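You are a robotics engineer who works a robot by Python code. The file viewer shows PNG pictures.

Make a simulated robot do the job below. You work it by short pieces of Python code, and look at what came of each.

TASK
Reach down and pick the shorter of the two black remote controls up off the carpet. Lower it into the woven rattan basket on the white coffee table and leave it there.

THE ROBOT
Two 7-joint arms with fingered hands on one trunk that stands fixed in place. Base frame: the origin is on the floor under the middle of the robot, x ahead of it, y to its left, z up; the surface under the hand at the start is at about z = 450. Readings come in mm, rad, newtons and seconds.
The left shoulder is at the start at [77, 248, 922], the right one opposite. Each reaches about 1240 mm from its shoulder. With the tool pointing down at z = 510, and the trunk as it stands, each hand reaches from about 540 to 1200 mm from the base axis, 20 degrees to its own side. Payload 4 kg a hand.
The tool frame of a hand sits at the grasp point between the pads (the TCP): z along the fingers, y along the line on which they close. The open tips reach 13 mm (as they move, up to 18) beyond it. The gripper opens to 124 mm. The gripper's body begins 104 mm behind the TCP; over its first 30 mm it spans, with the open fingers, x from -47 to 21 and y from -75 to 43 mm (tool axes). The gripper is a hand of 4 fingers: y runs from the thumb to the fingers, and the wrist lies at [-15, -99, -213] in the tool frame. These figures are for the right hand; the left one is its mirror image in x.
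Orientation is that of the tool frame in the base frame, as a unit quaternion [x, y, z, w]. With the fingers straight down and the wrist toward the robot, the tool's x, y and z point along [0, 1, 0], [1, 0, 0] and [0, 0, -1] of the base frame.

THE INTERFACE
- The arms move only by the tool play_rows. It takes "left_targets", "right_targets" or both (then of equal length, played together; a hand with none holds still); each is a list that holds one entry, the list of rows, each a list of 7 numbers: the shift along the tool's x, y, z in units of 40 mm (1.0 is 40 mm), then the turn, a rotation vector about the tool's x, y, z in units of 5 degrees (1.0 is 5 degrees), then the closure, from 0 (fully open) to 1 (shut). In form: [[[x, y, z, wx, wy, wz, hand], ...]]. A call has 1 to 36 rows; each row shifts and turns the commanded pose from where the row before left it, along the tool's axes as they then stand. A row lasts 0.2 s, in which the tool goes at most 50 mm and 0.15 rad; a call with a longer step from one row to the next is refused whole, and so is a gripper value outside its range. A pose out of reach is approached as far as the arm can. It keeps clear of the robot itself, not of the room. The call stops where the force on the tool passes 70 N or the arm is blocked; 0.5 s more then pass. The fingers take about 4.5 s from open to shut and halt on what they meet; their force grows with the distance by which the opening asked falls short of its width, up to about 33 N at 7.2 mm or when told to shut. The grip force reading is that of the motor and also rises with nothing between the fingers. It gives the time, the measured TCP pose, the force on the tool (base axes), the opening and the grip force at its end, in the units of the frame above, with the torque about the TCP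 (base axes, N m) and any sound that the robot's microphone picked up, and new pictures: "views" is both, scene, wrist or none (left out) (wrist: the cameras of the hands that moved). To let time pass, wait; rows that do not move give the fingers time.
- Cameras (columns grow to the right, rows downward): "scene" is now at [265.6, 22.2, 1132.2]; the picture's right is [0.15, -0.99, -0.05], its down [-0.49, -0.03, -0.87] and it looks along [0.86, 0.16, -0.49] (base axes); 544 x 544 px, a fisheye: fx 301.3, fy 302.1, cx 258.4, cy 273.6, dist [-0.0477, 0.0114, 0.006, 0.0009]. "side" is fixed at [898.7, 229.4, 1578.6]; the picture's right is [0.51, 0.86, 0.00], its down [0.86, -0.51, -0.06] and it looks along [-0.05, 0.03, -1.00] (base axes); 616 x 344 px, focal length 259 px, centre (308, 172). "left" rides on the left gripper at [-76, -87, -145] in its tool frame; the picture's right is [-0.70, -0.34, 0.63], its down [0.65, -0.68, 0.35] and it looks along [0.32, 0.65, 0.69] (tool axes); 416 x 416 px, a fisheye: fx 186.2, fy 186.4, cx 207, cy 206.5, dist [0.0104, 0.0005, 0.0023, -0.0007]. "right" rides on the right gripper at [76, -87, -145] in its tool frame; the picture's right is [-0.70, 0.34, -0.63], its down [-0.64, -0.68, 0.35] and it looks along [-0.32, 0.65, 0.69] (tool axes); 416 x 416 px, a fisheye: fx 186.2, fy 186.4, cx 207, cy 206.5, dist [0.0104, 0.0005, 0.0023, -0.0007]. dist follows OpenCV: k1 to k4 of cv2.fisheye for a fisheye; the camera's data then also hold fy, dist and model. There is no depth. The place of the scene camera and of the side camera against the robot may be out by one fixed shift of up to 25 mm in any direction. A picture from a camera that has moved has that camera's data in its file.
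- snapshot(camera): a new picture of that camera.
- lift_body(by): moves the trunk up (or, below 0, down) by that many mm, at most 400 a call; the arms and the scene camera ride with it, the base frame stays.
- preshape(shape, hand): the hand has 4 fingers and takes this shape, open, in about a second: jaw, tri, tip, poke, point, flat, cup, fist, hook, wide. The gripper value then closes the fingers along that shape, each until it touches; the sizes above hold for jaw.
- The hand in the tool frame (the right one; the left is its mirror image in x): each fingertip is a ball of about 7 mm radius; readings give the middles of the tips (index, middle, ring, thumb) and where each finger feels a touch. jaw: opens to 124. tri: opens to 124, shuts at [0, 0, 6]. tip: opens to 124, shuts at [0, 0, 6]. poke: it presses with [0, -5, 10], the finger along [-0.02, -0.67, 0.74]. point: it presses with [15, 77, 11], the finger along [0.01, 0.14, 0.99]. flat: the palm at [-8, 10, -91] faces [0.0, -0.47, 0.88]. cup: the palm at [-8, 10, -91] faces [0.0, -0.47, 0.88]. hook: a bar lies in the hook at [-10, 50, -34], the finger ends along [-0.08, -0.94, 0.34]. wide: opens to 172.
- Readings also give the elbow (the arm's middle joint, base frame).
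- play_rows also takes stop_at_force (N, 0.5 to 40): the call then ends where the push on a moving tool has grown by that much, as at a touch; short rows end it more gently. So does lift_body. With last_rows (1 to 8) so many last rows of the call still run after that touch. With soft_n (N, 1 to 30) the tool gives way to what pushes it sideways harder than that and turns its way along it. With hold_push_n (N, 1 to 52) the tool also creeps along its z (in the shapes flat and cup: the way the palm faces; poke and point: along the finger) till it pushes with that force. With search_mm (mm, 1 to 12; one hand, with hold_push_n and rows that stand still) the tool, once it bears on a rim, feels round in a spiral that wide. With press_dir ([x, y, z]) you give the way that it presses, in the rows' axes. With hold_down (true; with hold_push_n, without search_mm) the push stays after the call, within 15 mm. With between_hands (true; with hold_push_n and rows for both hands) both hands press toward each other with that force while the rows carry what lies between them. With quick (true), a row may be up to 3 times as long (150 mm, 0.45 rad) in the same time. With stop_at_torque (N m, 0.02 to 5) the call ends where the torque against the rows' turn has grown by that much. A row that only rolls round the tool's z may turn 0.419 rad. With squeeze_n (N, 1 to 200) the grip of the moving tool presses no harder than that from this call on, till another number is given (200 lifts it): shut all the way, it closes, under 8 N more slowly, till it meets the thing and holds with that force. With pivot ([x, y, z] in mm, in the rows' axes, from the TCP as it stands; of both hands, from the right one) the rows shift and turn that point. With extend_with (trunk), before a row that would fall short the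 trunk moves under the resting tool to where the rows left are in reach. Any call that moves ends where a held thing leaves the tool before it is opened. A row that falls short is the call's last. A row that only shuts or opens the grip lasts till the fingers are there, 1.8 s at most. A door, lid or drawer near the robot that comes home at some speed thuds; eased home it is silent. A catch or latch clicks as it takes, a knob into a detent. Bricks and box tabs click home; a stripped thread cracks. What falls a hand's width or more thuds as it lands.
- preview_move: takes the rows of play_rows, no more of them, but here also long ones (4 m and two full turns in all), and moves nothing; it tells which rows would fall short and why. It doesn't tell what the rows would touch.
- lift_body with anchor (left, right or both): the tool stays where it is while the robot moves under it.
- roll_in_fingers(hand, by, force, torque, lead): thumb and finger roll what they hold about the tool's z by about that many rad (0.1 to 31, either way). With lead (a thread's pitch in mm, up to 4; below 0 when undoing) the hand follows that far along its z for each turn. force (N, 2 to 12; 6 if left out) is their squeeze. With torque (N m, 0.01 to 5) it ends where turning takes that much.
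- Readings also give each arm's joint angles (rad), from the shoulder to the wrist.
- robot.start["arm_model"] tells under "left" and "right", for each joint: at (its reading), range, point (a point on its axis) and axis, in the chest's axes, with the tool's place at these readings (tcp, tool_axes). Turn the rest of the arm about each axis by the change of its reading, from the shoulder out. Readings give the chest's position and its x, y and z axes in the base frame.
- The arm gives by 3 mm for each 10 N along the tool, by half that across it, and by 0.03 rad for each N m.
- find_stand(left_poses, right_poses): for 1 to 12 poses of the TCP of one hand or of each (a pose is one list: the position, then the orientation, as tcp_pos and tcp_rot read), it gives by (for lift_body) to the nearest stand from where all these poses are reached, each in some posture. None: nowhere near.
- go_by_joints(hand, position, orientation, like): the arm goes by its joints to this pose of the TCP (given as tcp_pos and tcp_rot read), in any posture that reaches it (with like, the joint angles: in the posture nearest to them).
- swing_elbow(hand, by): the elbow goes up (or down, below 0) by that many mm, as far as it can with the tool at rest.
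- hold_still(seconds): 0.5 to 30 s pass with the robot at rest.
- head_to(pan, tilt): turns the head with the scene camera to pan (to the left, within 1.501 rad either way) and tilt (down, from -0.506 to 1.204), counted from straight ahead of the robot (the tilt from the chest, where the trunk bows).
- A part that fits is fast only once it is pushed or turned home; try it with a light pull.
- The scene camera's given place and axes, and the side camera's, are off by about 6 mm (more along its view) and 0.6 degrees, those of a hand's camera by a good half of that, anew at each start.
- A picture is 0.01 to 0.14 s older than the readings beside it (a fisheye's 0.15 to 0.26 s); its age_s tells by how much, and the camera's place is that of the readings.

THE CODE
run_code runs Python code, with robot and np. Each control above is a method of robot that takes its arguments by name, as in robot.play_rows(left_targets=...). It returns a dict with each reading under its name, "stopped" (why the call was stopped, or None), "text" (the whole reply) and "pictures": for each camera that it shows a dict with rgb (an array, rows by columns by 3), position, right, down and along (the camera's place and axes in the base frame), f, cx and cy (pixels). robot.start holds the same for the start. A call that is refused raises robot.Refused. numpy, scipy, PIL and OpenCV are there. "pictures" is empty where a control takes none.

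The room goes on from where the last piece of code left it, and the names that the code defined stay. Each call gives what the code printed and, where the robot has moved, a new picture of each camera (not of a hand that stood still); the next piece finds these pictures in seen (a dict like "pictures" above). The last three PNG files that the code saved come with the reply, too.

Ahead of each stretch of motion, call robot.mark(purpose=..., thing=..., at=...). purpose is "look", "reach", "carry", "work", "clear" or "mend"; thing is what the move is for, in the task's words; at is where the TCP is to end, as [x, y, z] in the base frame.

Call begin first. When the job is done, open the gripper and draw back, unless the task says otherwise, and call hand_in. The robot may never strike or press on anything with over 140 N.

Request:
begin()

```text
The code runs in /workdir/runs/start0.
t: 0.0
left_tcp_pos: [612.1, 626.8, 848.7]
left_tcp_rot: [0.708, 0.707, 0.0, 0.0]
left_contact_force: [-0.3, 0.9, 0.8]
left_ft_torque: [0.03, -0.02, -0.02]
left_grip_width: 123.7
left_finger_force: 0.1
left_shape: jaw
left_fingertips: [[-8.2, 68.9, 4.4], [9.0, 69.5, 4.7], [25.8, 70.0, -0.1], [0.5, -68.7, 1.3]]
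left_joint angles: [0.635, 1.141, 0.367, 2.007, 1.196, -1.724, 0.253]
left_elbow: [168.3, 725.1, 738.0]
right_tcp_pos: [865.9, -146.4, 829.0]
right_tcp_rot: [0.707, 0.707, -0.001, 0.0]
right_contact_force: [0.3, -0.1, -1.3]
right_ft_torque: [-0.01, -0.03, 0.03]
right_grip_width: 123.9
right_finger_force: 0.1
right_shape: jaw
right_fingertips: [[8.3, 68.8, 4.1], [-9.1, 68.5, 5.0], [-26.5, 69.4, 0.2], [-0.5, -69.6, 0.9]]
right_joint angles: [1.92, 0.693, -1.34, 1.744, -2.077, 1.466, -2.119]
right_elbow: [499.9, -552.5, 933.8]
trunk travel left (down, up): [-102.0, 376.0]
chest position: [44.9, 1.7, 932.5]
chest axes: [[0.9425, -0.0009, -0.3342], [0.0002, 1.0, -0.0022], [0.3342, 0.002, 0.9425]]
head pan, tilt: [0.161, 0.175]
at 0 s; pictures: scene, right, left, side
```

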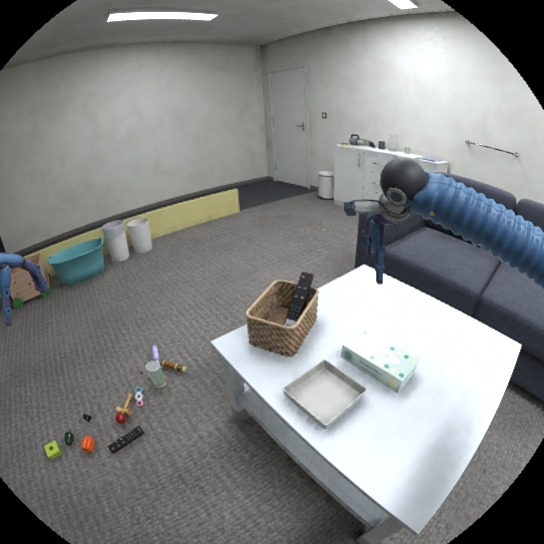

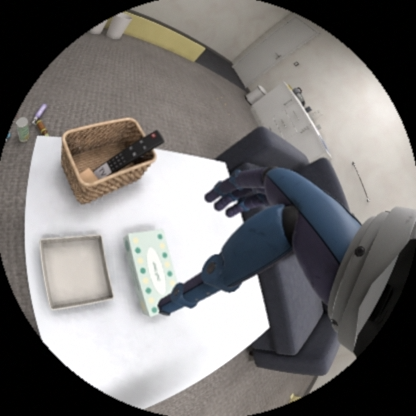

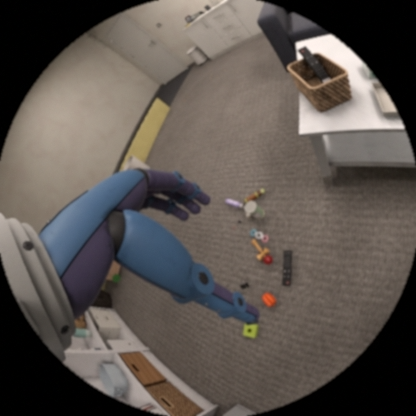

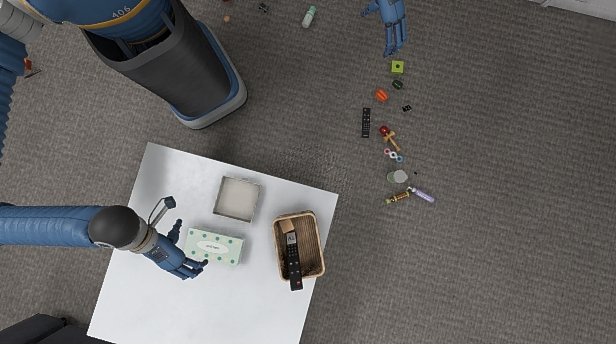

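```python
from PIL import Image
import cv2, json
S=robot.start
print(S.keys())
for k,p in S['pictures'].items():
    print(k,{a:(b if a!='rgb' else b.shape) for a,b in p.items()})
print(S['arm_model'])
def crop(p,box,sc,name):
    im=Image.fromarray(np.asarray(p['rgb']).astype(np.uint8)).crop(box)
    im=im.resize((int(im.width*sc),int(im.height*sc)),Image.BICUBIC); im.save(name)
crop(S['pictures']['side'],(0,0,616,344),2.5,'a.png')
crop(S['pictures']['scene'],(0,0,544,544),2.2,'b.png')
crop(S['pictures']['left'],(0,0,416,416),2.8,'c.png')
```

```text
dict_keys(['stopped', 'text', 't', 'left_tcp_pos', 'left_tcp_rot', 'left_contact_force', 'left_ft_torque', 'left_grip_width', 'left_finger_force', 'left_shape', 'left_fingertips', 'left_joint angles', 'left_elbow', 'right_tcp_pos', 'right_tcp_rot', 'right_contact_force', 'right_ft_torque', 'right_grip_width', 'right_finger_force', 'right_shape', 'right_fingertips', 'right_joint angles', 'right_elbow', 'trunk travel left (down, up)', 'chest position', 'chest axes', 'head pan, tilt', 'pictures', 'arm_model'])
scene {'position': array([ 265.6,   22.2, 1132.2]), 'right': array([ 0.1503, -0.9873, -0.0512]), 'down': array([-0.4902, -0.0295, -0.8711]), 'along': array([ 0.8586,  0.156 , -0.4884]), 'f': 301.3, 'cx': 258.4, 'cy': 273.6, 'fy': 302.1, 'dist': array([-0.0477,  0.0114,  0.006 ,  0.0009]), 'model': 'fisheye', 'age_s': 0.201, 'rgb': (544, 544, 3)}
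right {'position': array([779.9, -69. , 974.2]), 'right': array([ 0.3363, -0.6958,  0.6347]), 'down': array([-0.6827, -0.6444, -0.3447]), 'along': array([ 0.6487, -0.3174, -0.6917]), 'f': 186.2, 'cx': 207.0, 'cy': 206.5, 'fy': 186.4, 'dist': array([ 0.0104,  0.0005,  0.0023, -0.0007]), 'model': 'fisheye', 'age_s': 0.176, 'rgb': (416, 416, 3)}
left {'position': array([525.6, 550.2, 995.3]), 'right': array([-0.3385, -0.6965, -0.6328]), 'down': array([-0.6812,  0.6453, -0.3458]), 'along': array([ 0.6491,  0.314 , -0.6928]), 'f': 186.2, 'cx': 207.0, 'cy': 206.5, 'fy': 186.4, 'dist': array([ 0.0104,  0.0005,  0.0023, -0.0007]), 'model': 'fisheye', 'age_s': 0.207, 'rgb': (416, 416, 3)}
side {'position': array([ 898.7,  229.4, 1578.6]), 'right': array([0.5104, 0.8599, 0.    ]), 'down': array([ 0.8583, -0.5095, -0.0608]), 'along': array([-0.0523,  0.0311, -0.9981]), 'f': 259.2, 'cx': 308.0, 'cy': 172.0, 'age_s': 0.059, 'rgb': (344, 616, 3)}
{'left': {'at': [0.6346, 1.1411, 0.36652, 2.00713, 1.19607, -1.72351, 0.2536], 'range': [[-1.15192, 2.96706], [-0.40143, 2.56563], [-2.56563, 2.56563], [0.03491, 2.51327], [-2.86234, 2.86234], [-2.00713, 2.00713], [-3.00197, 3.00197]], 'point': [[34.0, 160.7, 0.9], [34.0, 246.0, 1.1], [72.7, 388.0, -50.7], [183.3, 724.6, -141.7], [261.1, 718.6, -4.4], [390.6, 636.8, 283.8], [436.7, 637.0, 253.7]], 'axis': [[0.0007, -1.0, -0.0021], [0.8019, -0.0007, 0.5975], [-0.2482, -0.91, 0.3321], [0.7948, -0.3873, -0.4672], [-0.397, 0.2505, -0.883], [-0.1363, -0.9675, -0.2132], [-0.8367, -0.0028, 0.5477]], 'slides': [False, False, False, False, False, False, False], 'tcp': [556.1, 622.6, 116.7], 'tool_axes': [[-0.0011, 1.0, 0.0034], [0.9409, -0.0001, 0.3386], [0.3386, 0.0036, -0.9409]]}, 'right': {'at': [1.91916, 0.69237, -1.34059, 1.74341, -2.07764, 1.46538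, -2.1197], 'range': [[-1.15192, 2.96706], [-0.40143, 2.56563], [-2.56563, 2.56563], [0.03491, 2.51327], [-2.86234, 2.86234], [-2.00713, 2.00713], [-3.00197, 3.00197]], 'point': [[34.3, -164.8, 0.2], [34.3, -250.1, 0.0], [147.1, -349.7, 41.5], [428.4, -554.7, 153.9], [514.7, -442.8, 224.4], [636.0, -166.2, 348.1], [682.0, -166.0, 317.9]], 'axis': [[0.0007, -1.0, -0.0021], [0.3467, 0.0022, -0.938], [0.7225, -0.6383, 0.2656], [-0.474, -0.1778, 0.8624], [0.3717, 0.8475, 0.379], [-0.4678, 0.5236, -0.7121], [0.8366, 0.0024, -0.5479]], 'slides': [False, False, False, False, False, False, False], 'tcp': [801.4, -150.5, 181.0], 'tool_axes': [[-0.0007, 1.0, 0.0032], [0.941, -0.0004, 0.3384], [0.3384, 0.0032, -0.941]]}}
at 0 s; pictures: a.png, b.png, c.png
```

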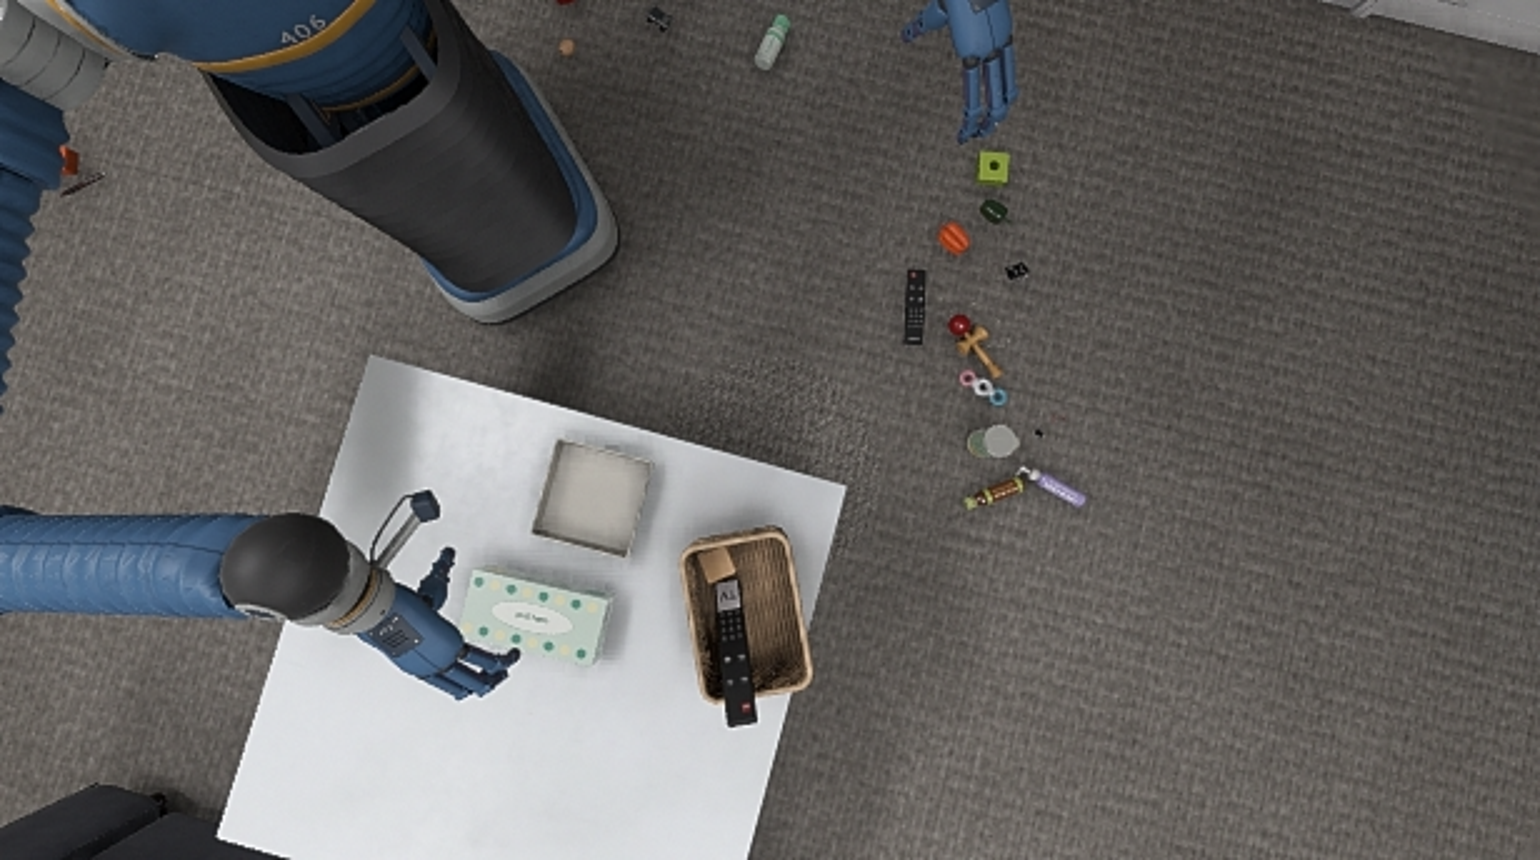

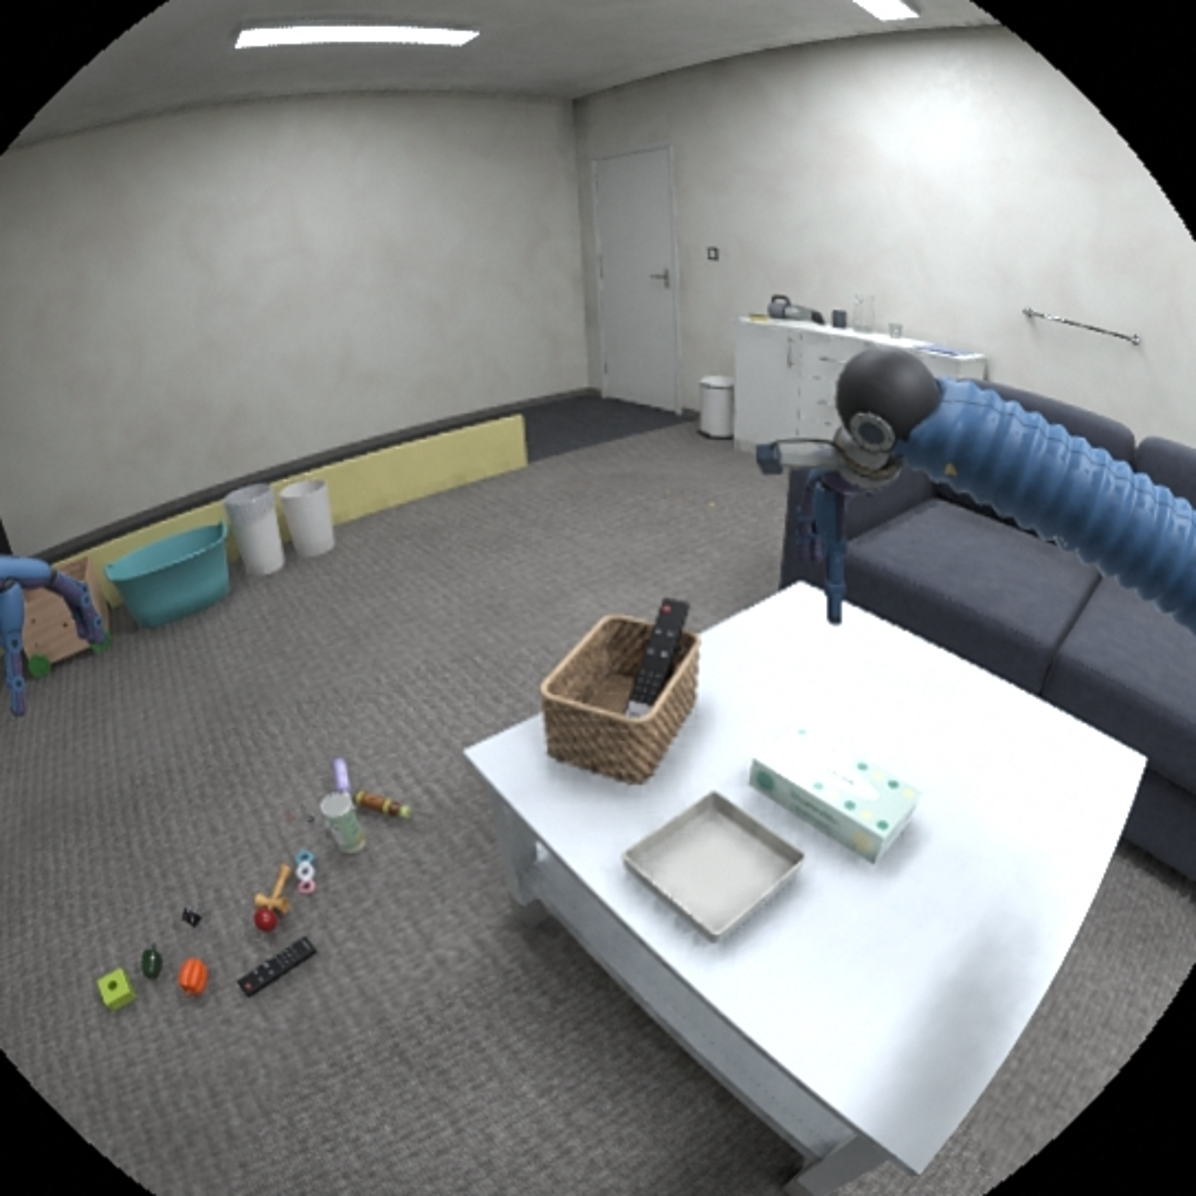

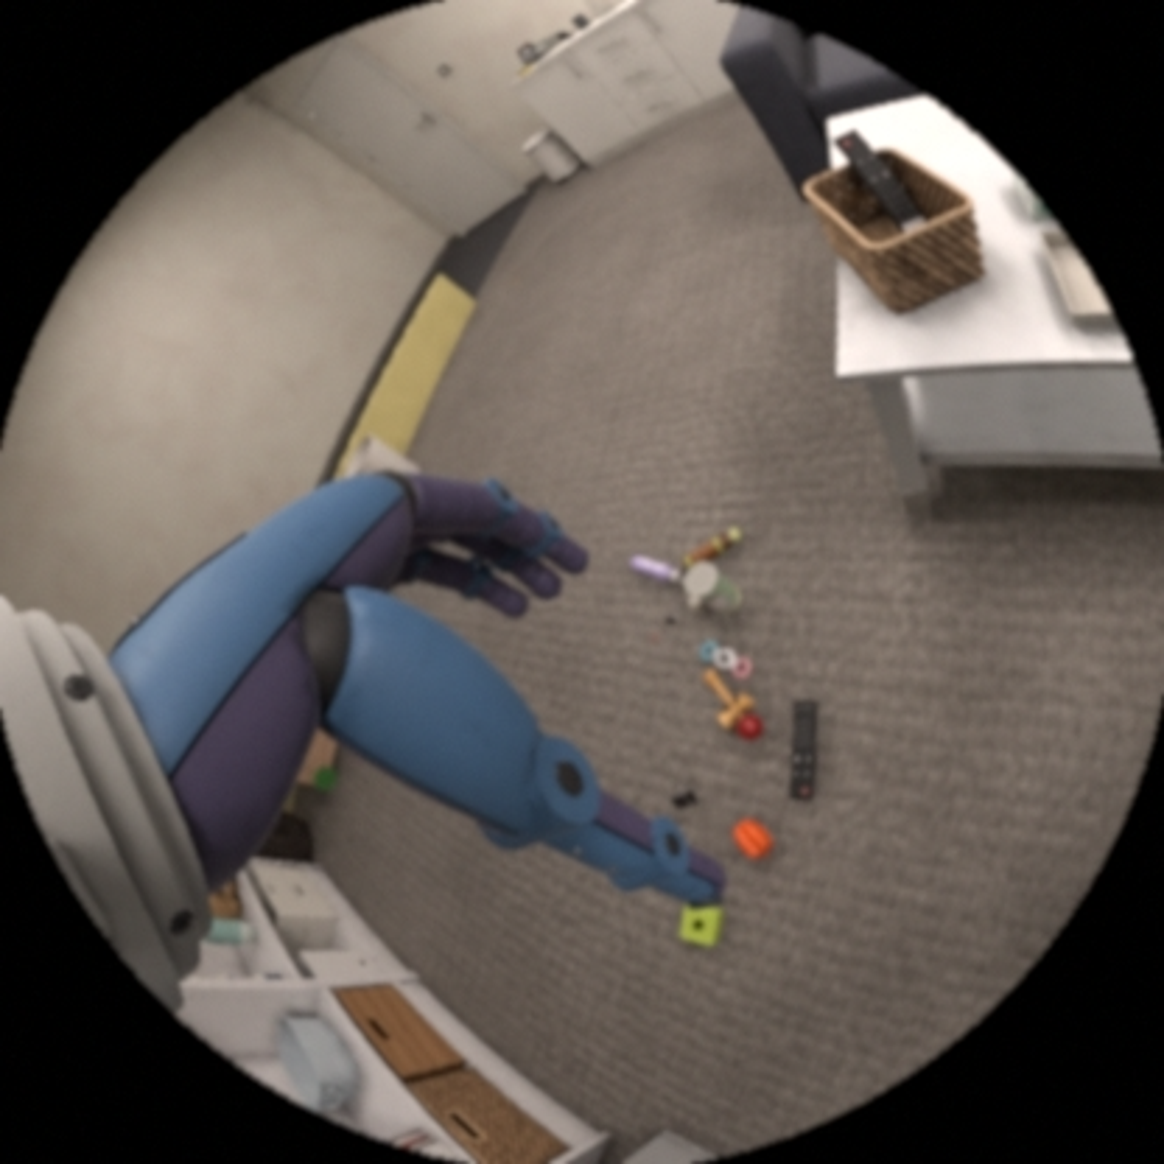

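```python
from PIL import ImageDraw
from scipy.spatial.transform import Rotation as Rot
def ray(p,u,v):
    if p.get('model')=='fisheye':
        K=np.array([[p['f'],0,p['cx']],[0,p['fy'],p['cy']],[0,0,1.]])
        x=(u-p['cx'])/p['f']; y=(v-p['cy'])/p['fy']
        td=np.hypot(x,y); k=p['dist']; t=td
        for i in range(30):
            f=t*(1+k[0]*t**2+k[1]*t**4+k[2]*t**6+k[3]*t**8)-td
            t-=f/(1+3*k[0]*t**2+5*k[1]*t**4+7*k[2]*t**6+9*k[3]*t**8)
        s=np.sin(t)/max(td,1e-9)
        d=np.array([x*s,y*s,np.cos(t)])
    else:
        d=np.array([(u-p['cx'])/p['f'],(v-p['cy'])/p['f'],1.]); d/=np.linalg.norm(d)
    w=d[0]*np.array(p['right'])+d[1]*np.array(p['down'])+d[2]*np.array(p['along'])
    return np.array(p['position'],float),w/np.linalg.norm(w)
def onz(p,u,v,z):
    o,d=ray(p,u,v); return o+d*(z-o[2])/d[2]
def proj(p,P):
    q=np.array(P,float)-p['position']; c=np.array([q@p['right'],q@p['down'],q@p['along']])
    if p.get('model')=='fisheye':
        r=np.hypot(c[0],c[1]); t=np.arctan2(r,c[2]); k=p['dist']
        td=t*(1+k[0]*t**2+k[1]*t**4+k[2]*t**6+k[3]*t**8)
        return np.array([p['cx']+p['f']*td*c[0]/r,p['cy']+p['fy']*td*c[1]/r])
    return np.array([p['cx']+p['f']*c[0]/c[2],p['cy']+p['f']*c[1]/c[2]])
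def tri(obs):
    A=np.zeros((3,3));b=np.zeros(3);rs=[]
    for p,u,v in obs:
        o,d=ray(p,u,v);M=np.eye(3)-np.outer(d,d);A+=M;b+=M@o;rs.append((o,M))
    X=np.linalg.solve(A,b)
    return X,[round(float(np.linalg.norm(M@(X-o))),1) for o,M in rs]
def gcrop(p,box,sc,name=None,step=10,gamma=1.0,pts=None):
    a=np.asarray(p['rgb']).astype(float)/255
    a=(np.clip(a,0,1)**gamma*255).astype(np.uint8)
    im=Image.fromarray(a).crop(box)
    im=im.resize((int(im.width*sc),int(im.height*sc)),Image.BICUBIC)
    d=ImageDraw.Draw(im)
    for x in range((box[0]//step+1)*step,box[2],step):
        X=(x-box[0]+0.5)*sc; d.line([(X,0),(X,8)],fill=(255,255,0)); d.text((X+2,8),str(x),fill=(255,255,0))
        for y in range((box[1]//step+1)*step,box[3],step):
            Y=(y-box[1]+0.5)*sc; d.ellipse([X-1,Y-1,X+1,Y+1],fill=(0,255,255))
    for y in range((box[1]//step+1)*step,box[3],step):
        Y=(y-box[1]+0.5)*sc; d.line([(0,Y),(8,Y)],fill=(255,255,0)); d.text((10,Y-5),str(y),fill=(255,255,0))
    if pts is not None:
        for P in pts:
            u,v=proj(p,P);X=(u-box[0]+.5)*sc;Y=(v-box[1]+.5)*sc
            d.ellipse([X-2.5,Y-2.5,X+2.5,Y+2.5],fill=(255,0,255))
    if name: im.save(name)
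    return im
def avg(cam,n=6):
    ps=[robot.snapshot(camera=cam)['pictures'][cam] for i in range(n)]
    p=dict(ps[0]); p['rgb']=np.mean([np.asarray(q['rgb']).astype(float) for q in ps],0); return p
P0={c:avg(c,5) for c in ['scene','side','left','right']}
gcrop(P0['side'],(340,80,420,160),12,'a.png',gamma=0.7)
gcrop(P0['scene'],(80,390,170,470),12,'b.png',gamma=0.7)
gcrop(P0['left'],(240,230,320,320),11,'c.png',gamma=0.7)
```

```text
at 0 s; pictures: a.png, b.png, c.png
```

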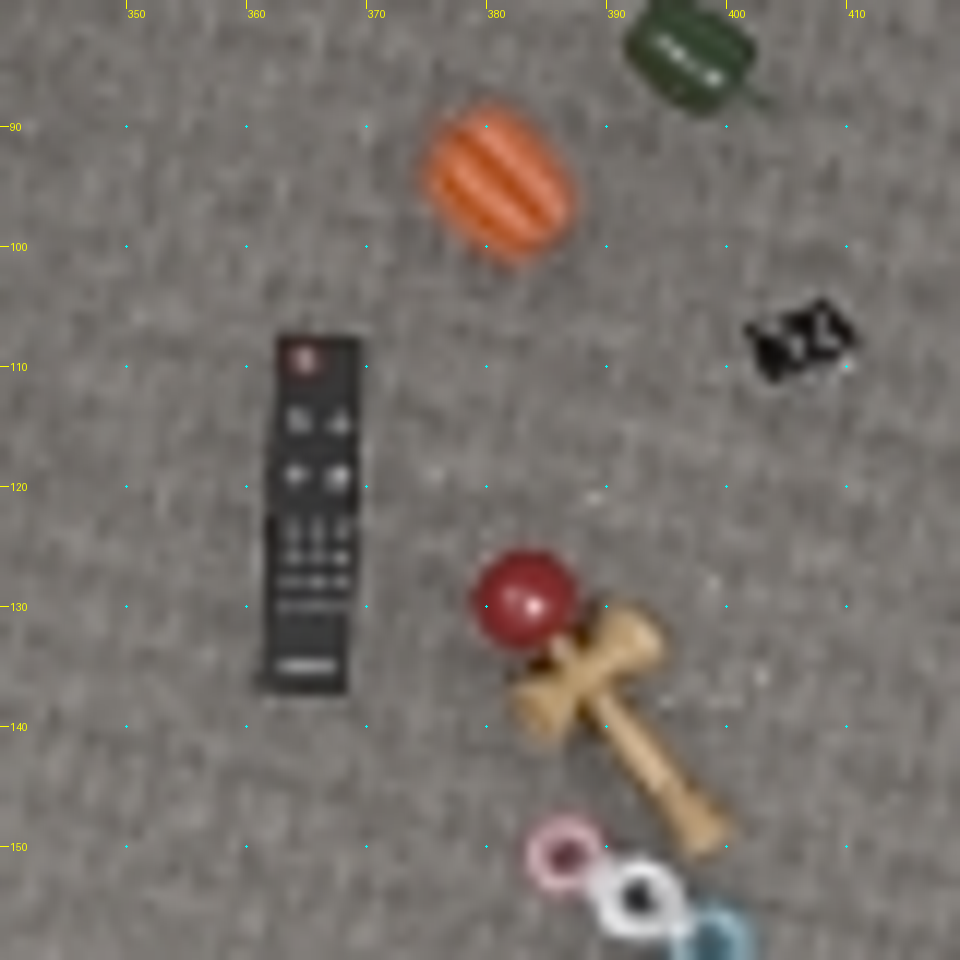

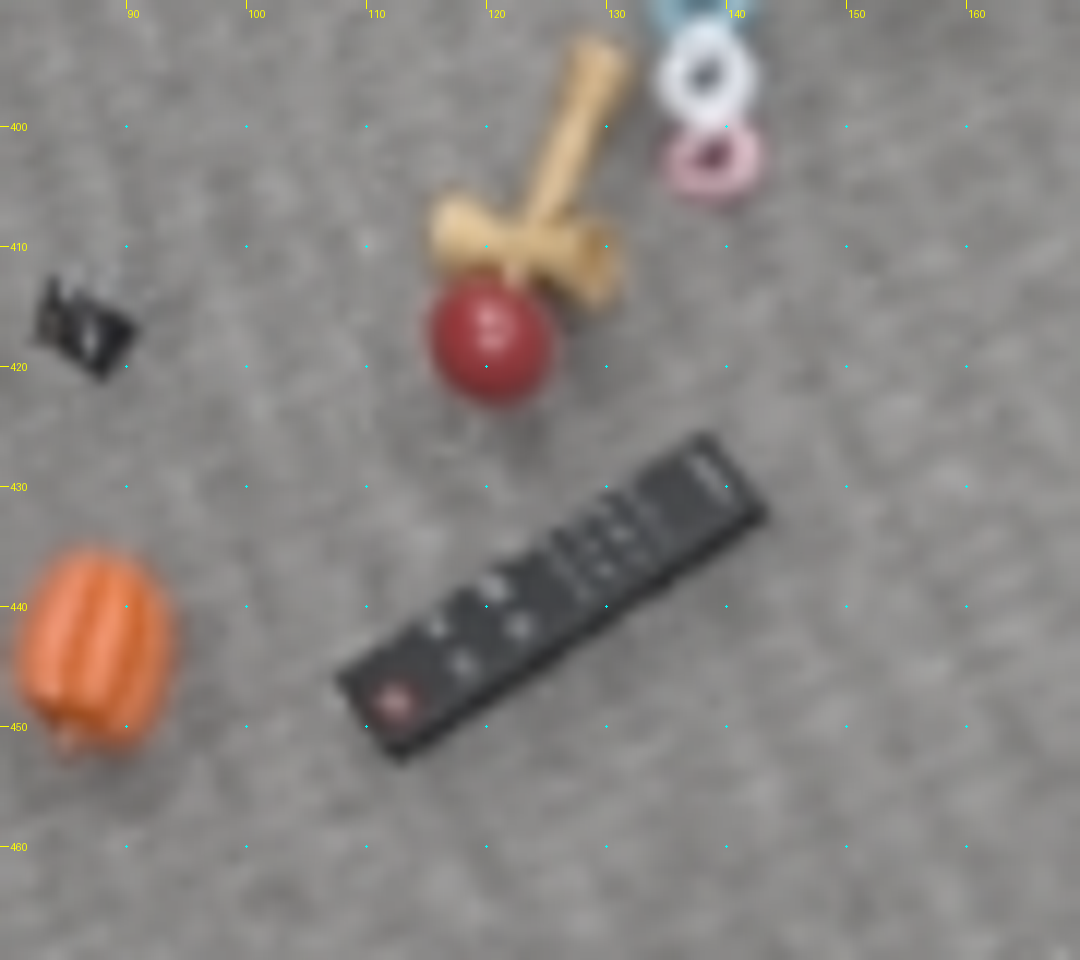

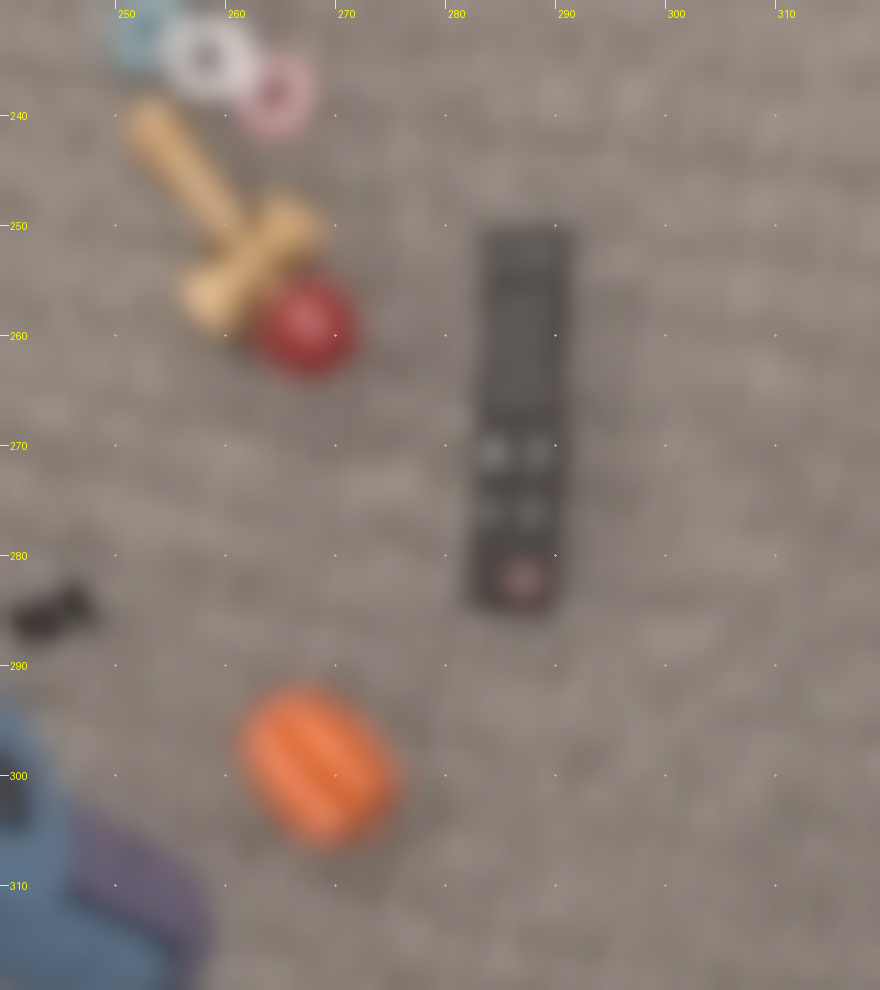

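```python
np.set_printoptions(precision=1,suppress=True)
for c,pts in dict(side=[(362.7,107.3),(369.6,107.6),(368.4,137.3),(361.4,137)],scene=[(112.5,452),(107.3,446),(138.2,425.3),(143,431)],left=[(289.8,285.5),(282,285),(283.2,250.3),(291.5,250.3)]).items():
    Q=np.array([onz(P0[c],u,v,18) for u,v in pts]); 
    ax=(Q[2]+Q[3]-Q[0]-Q[1])/2
    print(c,Q,Q.mean(0),np.linalg.norm(ax),np.degrees(np.arctan2(ax[1],ax[0])),np.linalg.norm(Q[0]-Q[1]),np.linalg.norm(Q[2]-Q[3]))
print('red button',tri([(P0['side'],364.8,109.3),(P0['scene'],112.4,448),(P0['left'],287.1,282.1)]))
print('ball',tri([(P0['side'],383.2,129.3),(P0['scene'],120.3,418),(P0['left'],267.5,259.2)]))
print('orange',tri([(P0['side'],381.2,94.9),(P0['scene'],87.5,443.6),(P0['left'],268.3,299.2)]))
gcrop(P0['side'],(255,195,345,300),10,'a.png',gamma=0.7)
gcrop(P0['scene'],(235,262,335,362),10,'b.png',gamma=0.7)
gcrop(P0['right'],(50,105,175,215),9,'c.png',gamma=0.8)
```

```text
side [[646.5 768.8  18. ]
 [669.7 804.2  18. ]
 [822.6 701.8  18. ]
 [799.3 666.2  18. ]] [734.5 735.3  18. ] 184.03686181494385 -33.84296248652211 42.27839825660387 42.58861755289362
scene [[649.3 770.   18. ]
 [669.1 808.6  18. ]
 [823.5 709.5  18. ]
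 [800.7 674.4  18. ]] [735.7 740.6  18. ] 181.22005818844966 -32.46773858682305 43.42659936283261 41.803111381535274
left [[647.5 775.7  18. ]
 [673.1 810.1  18. ]
 [827.2 707.1  18. ]
 [798.6 669.9  18. ]] [736.6 740.7  18. ] 184.87158728319793 -34.38255924071063 42.83505502080735 46.95972140555914
red button (array([666.6, 773.8,  26.5]), [3.6, 1.3, 4.2])
ball (array([828.6, 800.3,  38.4]), [2.8, 3.9, 5.0])
orange (array([641.8, 906.5,  26.8]), [3.7, 1.6, 5.1])
at 0 s; pictures: a.png, b.png, c.png
```

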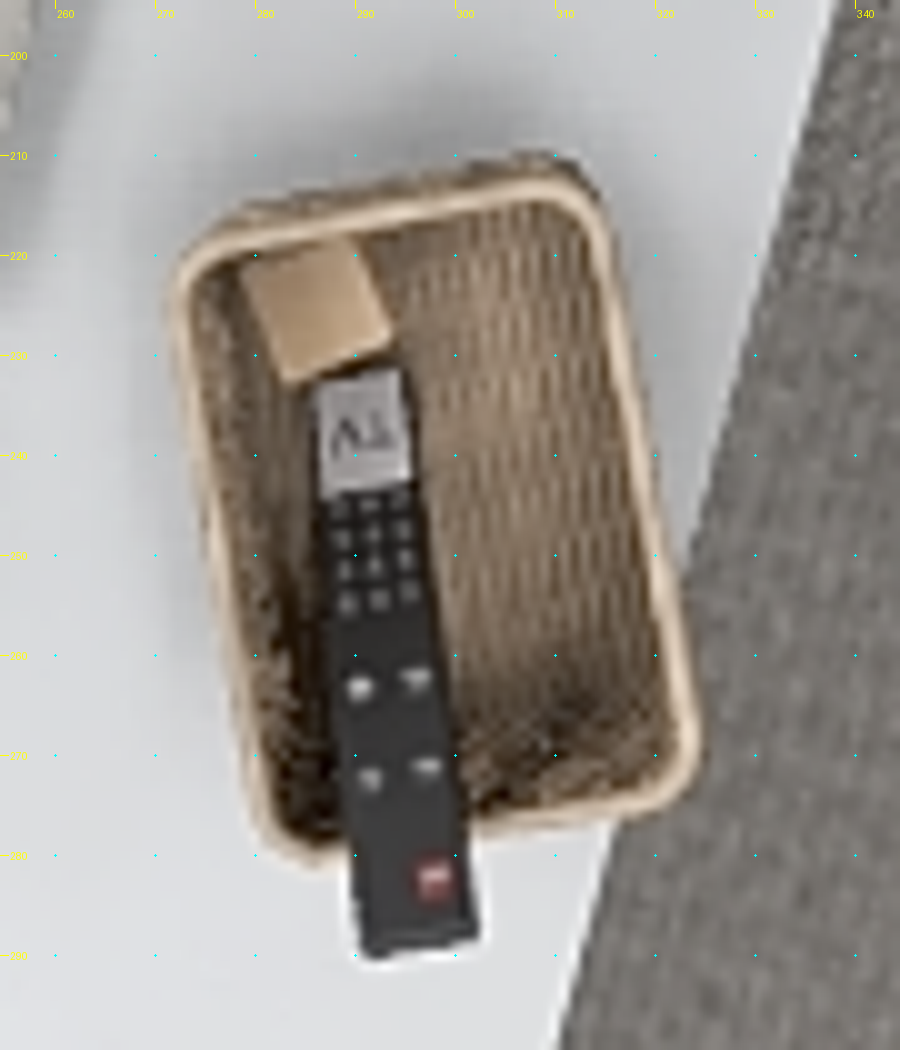

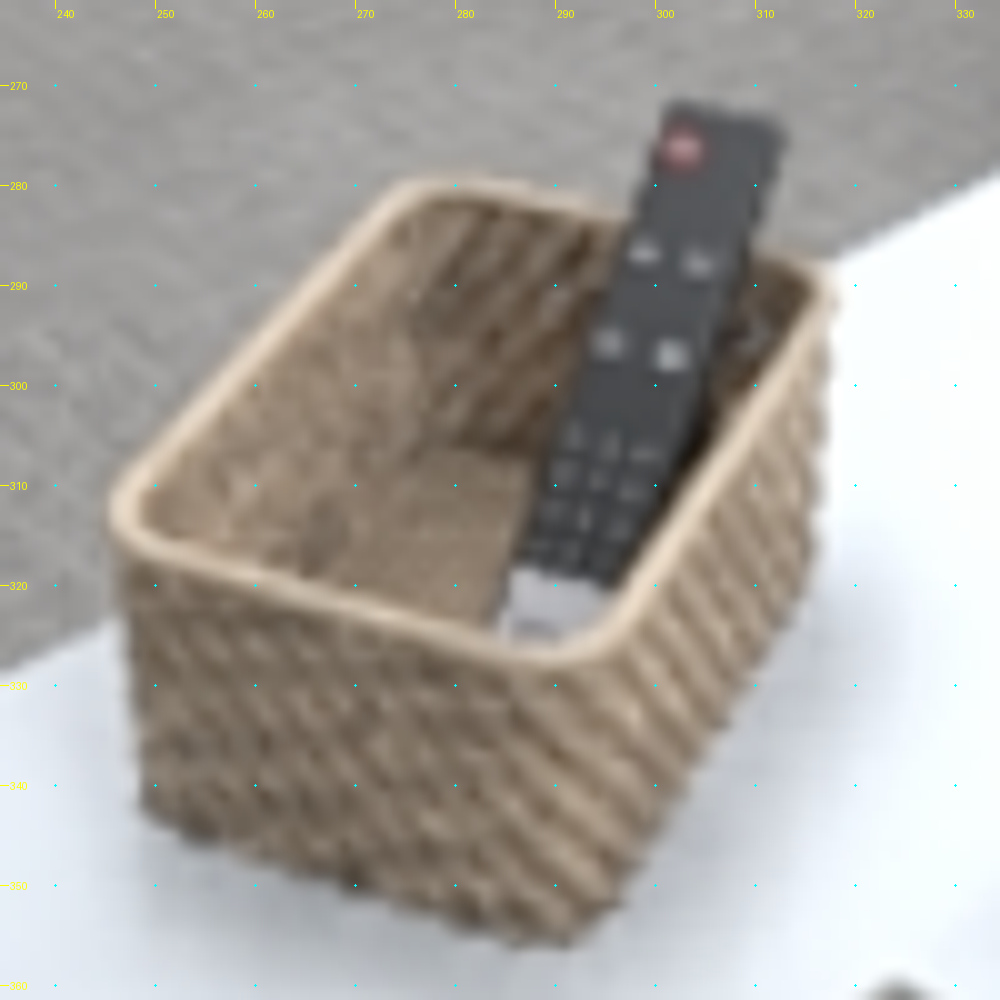

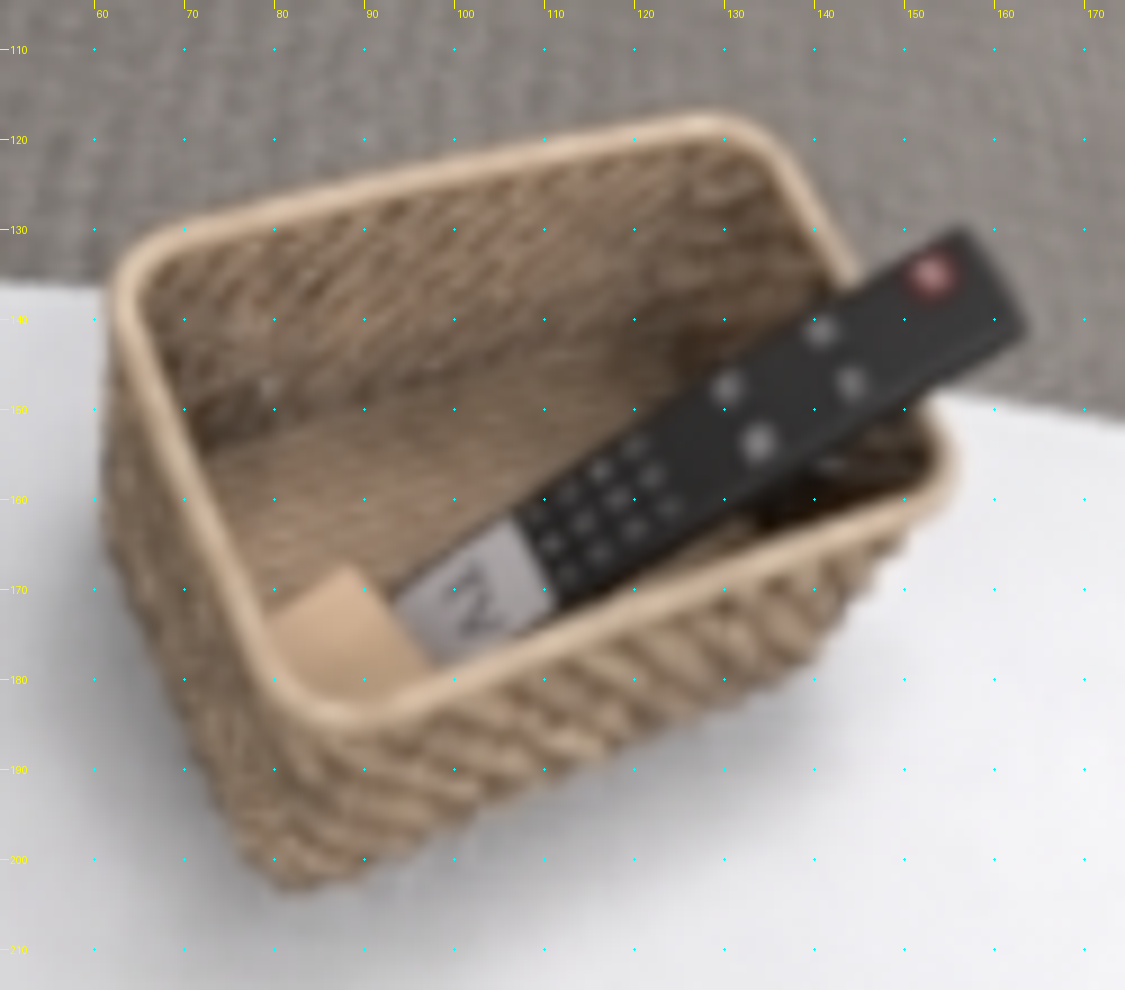

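```python
sd,sc,rt,lf=P0['side'],P0['scene'],P0['right'],P0['left']
print('red',tri([(sd,298,282.3),(sc,302.7,276.2),(rt,153,135)]))
print('b1',tri([(sd,290.4,263.2),(sc,301.7,297),(rt,133.8,153.7)]))
print('b2',tri([(sd,296.3,262.3),(sc,295.3,295.7),(rt,130.4,147.6)]))
print('label corner L',tri([(sd,295.7,242.8),(sc,285.5,318),(rt,106.2,162)]))
print('top corner L',tri([(sd,302.6,288.5),(sc,301.3,271.4),(rt,156.5,129.5)]))
print('top corner R',tri([(sd,290.5,290.3),(sc,313,273.3),(rt,163.7,141)]))
print('label low L',tri([(sd,294.5,231.3),(rt,93.3,171.3)]))
print('block corner',tri([(sd,293.8,228.6),(rt,88.3,167.3)]))
print('rim near left',tri([(sd,312,214.3),(sc,247,313.5),(rt,64.5,133.5)]))
print('rim far left',tri([(sd,322.3,272.5),(sc,276,280.3),(rt,132.5,119)]))
print('rim near right',tri([(sd,273.7,220.7),(sc,293,326.7),(rt,84,183)]))
print('rim far right',tri([(sd,282.5,278.5),(sc,316.5,289),(rt,154.5,158.5)]))
gcrop(P0['left'],(275,35,365,140),10,'a.png',gamma=0.8)
gcrop(P0['scene'],(190,250,400,440),5,'b.png',gamma=1.5)
gcrop(P0['side'],(130,130,360,344),5,'c.png',gamma=1.0)
```

```text
red (array([1179.4,   22.3,  608.4]), [2.8, 9.7, 9.9])
b1 (array([1116.3,   23.9,  564.2]), [3.6, 8.9, 9.9])
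b2 (array([1125.6,   45.2,  562.3]), [3.8, 9.8, 10.4])
label corner L (array([1070.1,   73.6,  507.2]), [4.8, 10.8, 11.0])
top corner L (array([1204.7,   27.7,  612.6]), [2.5, 10.0, 8.6])
top corner R (array([1186.4,  -13.3,  616.1]), [1.7, 9.4, 8.7])
label low L (array([1032.4,   82.1,  481.4]), [8.7, 8.7])
block corner (array([1016.8,   90.6,  510.7]), [6.6, 6.6])
rim near left (array([1001.4,  191.2,  570.7]), [7.1, 8.0, 11.4])
rim far left (array([1206.2,  115.4,  573.2]), [4.8, 13.9, 12.0])
rim near right (array([945.9,  49.3, 572.4]), [6.4, 3.6, 8.8])
rim far right (array([1145.5,  -27.5,  578.6]), [2.3, 10.1, 10.3])
at 0 s; pictures: a.png, b.png, c.png
```

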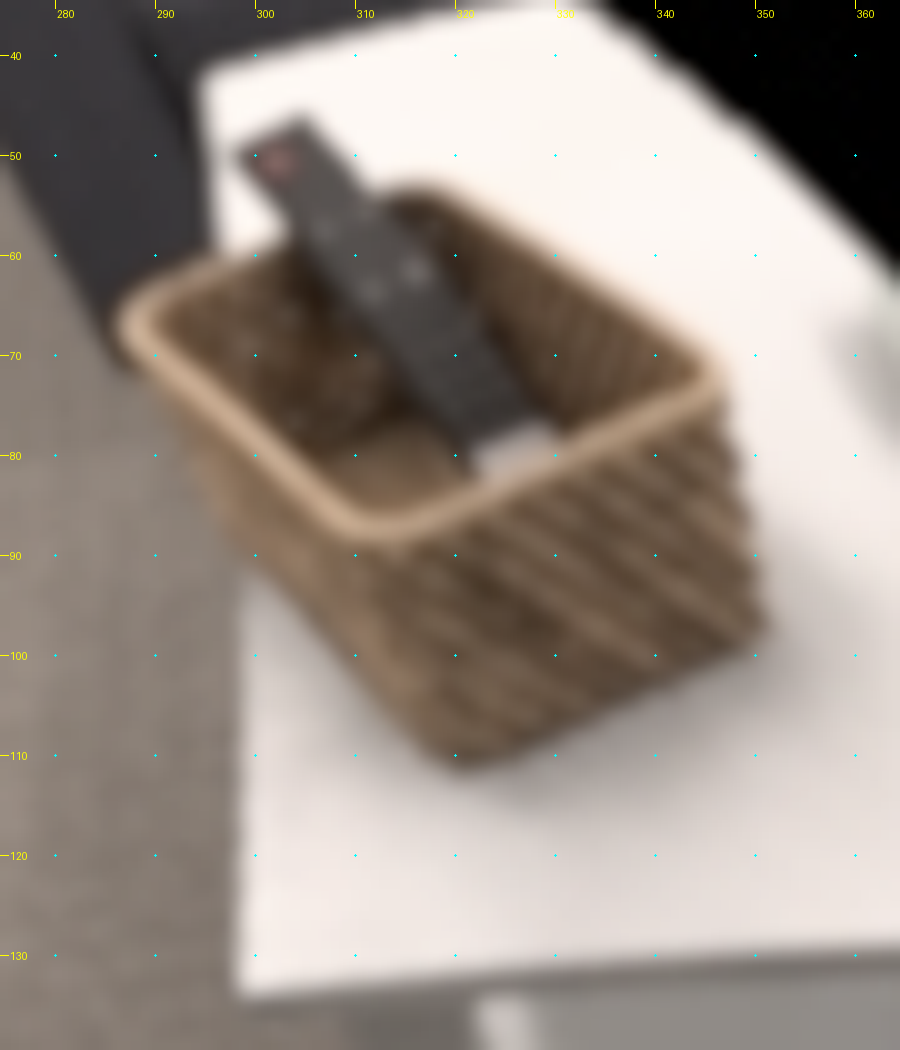

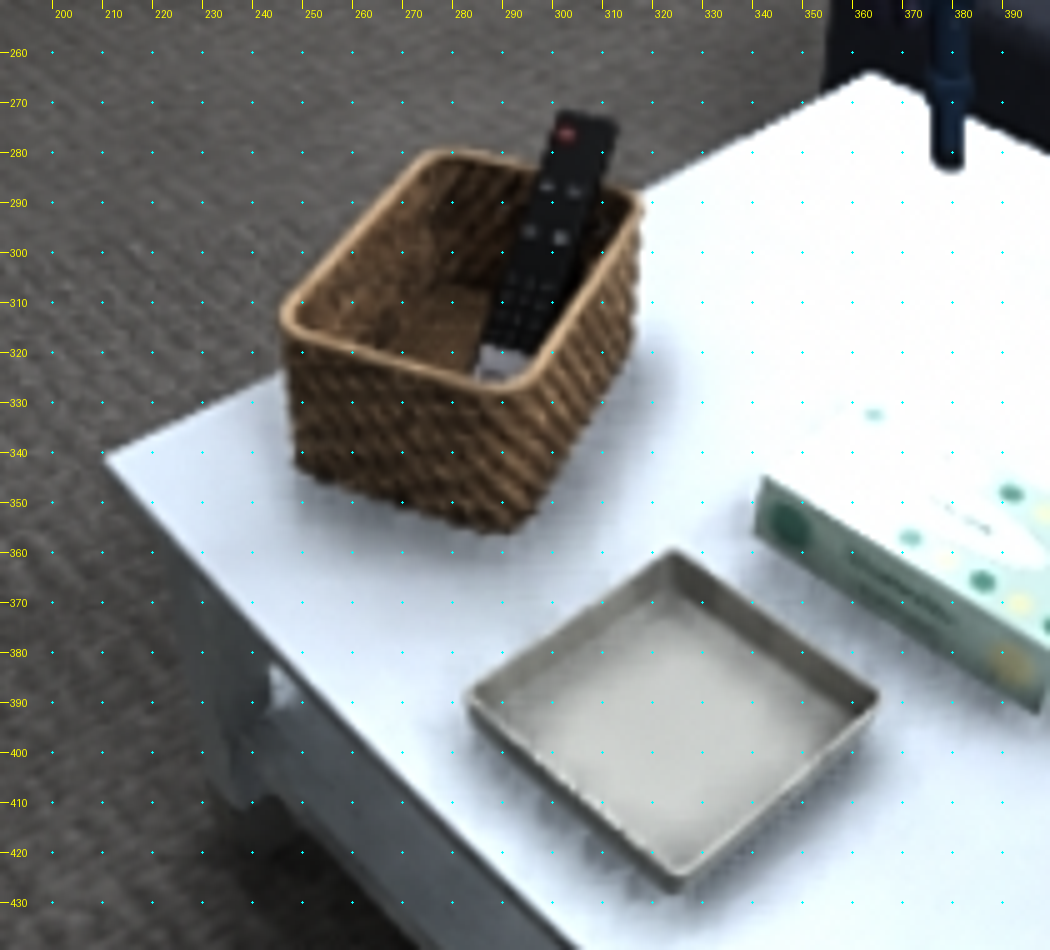

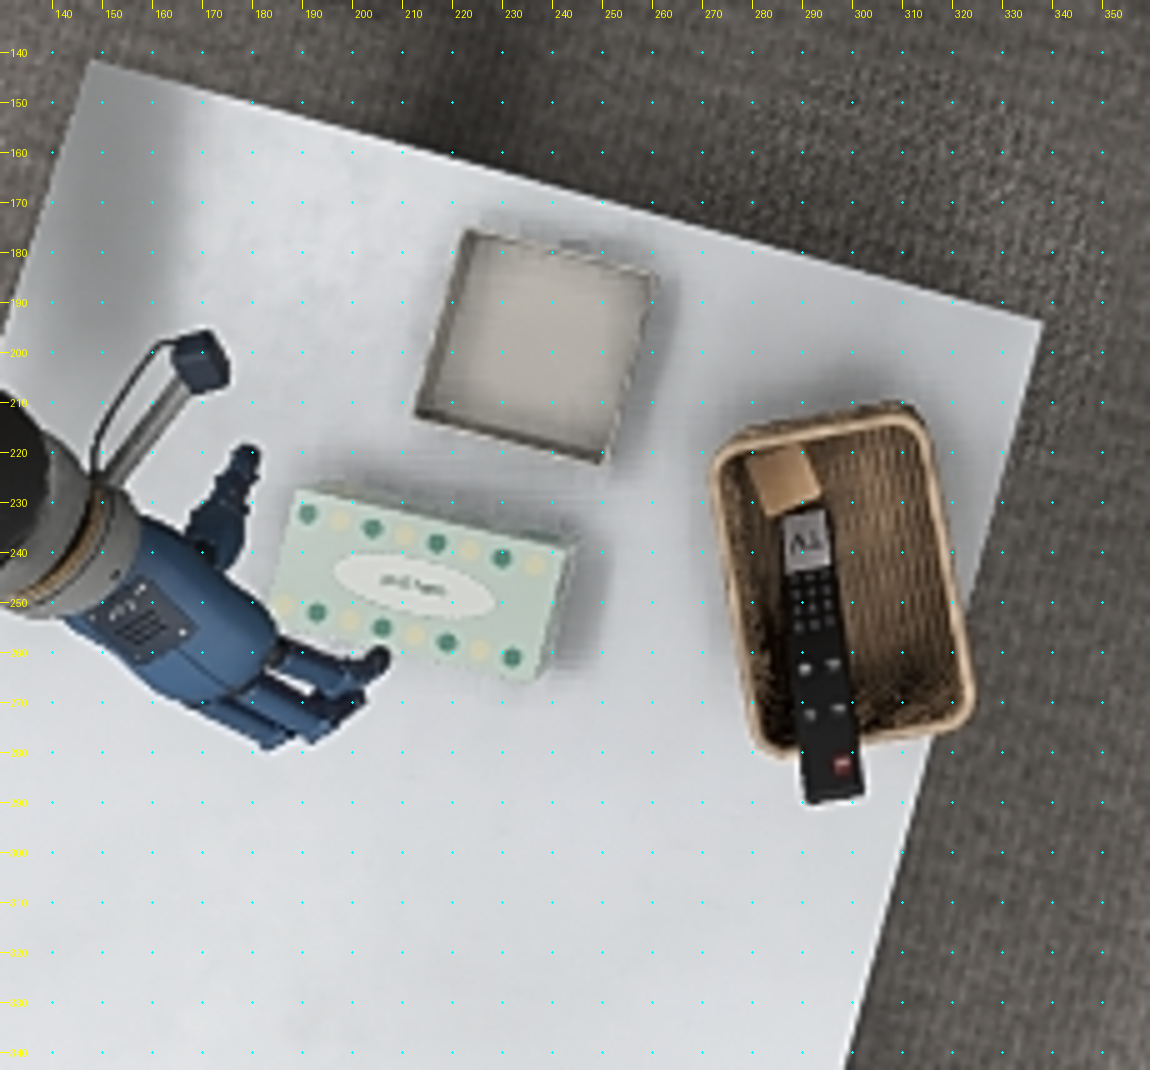

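```python
gcrop(P0['right'],(140,140,416,370),4,'a.png',gamma=0.6,step=20)
gcrop(P0['left'],(0,140,276,370),4,'b.png',gamma=0.7,step=20)
i1=gcrop(P0['scene'],(0,240,70,335),8,None,gamma=0.8)
i2=gcrop(P0['side'],(80,185,215,290),7,None,gamma=0.6)
im=Image.new('RGB',(i1.width+i2.width,max(i1.height,i2.height)));im.paste(i1,(0,0));im.paste(i2,(i1.width,0));im.save('c.png')
```

```text
at 0 s; pictures: a.png, b.png, c.png
```

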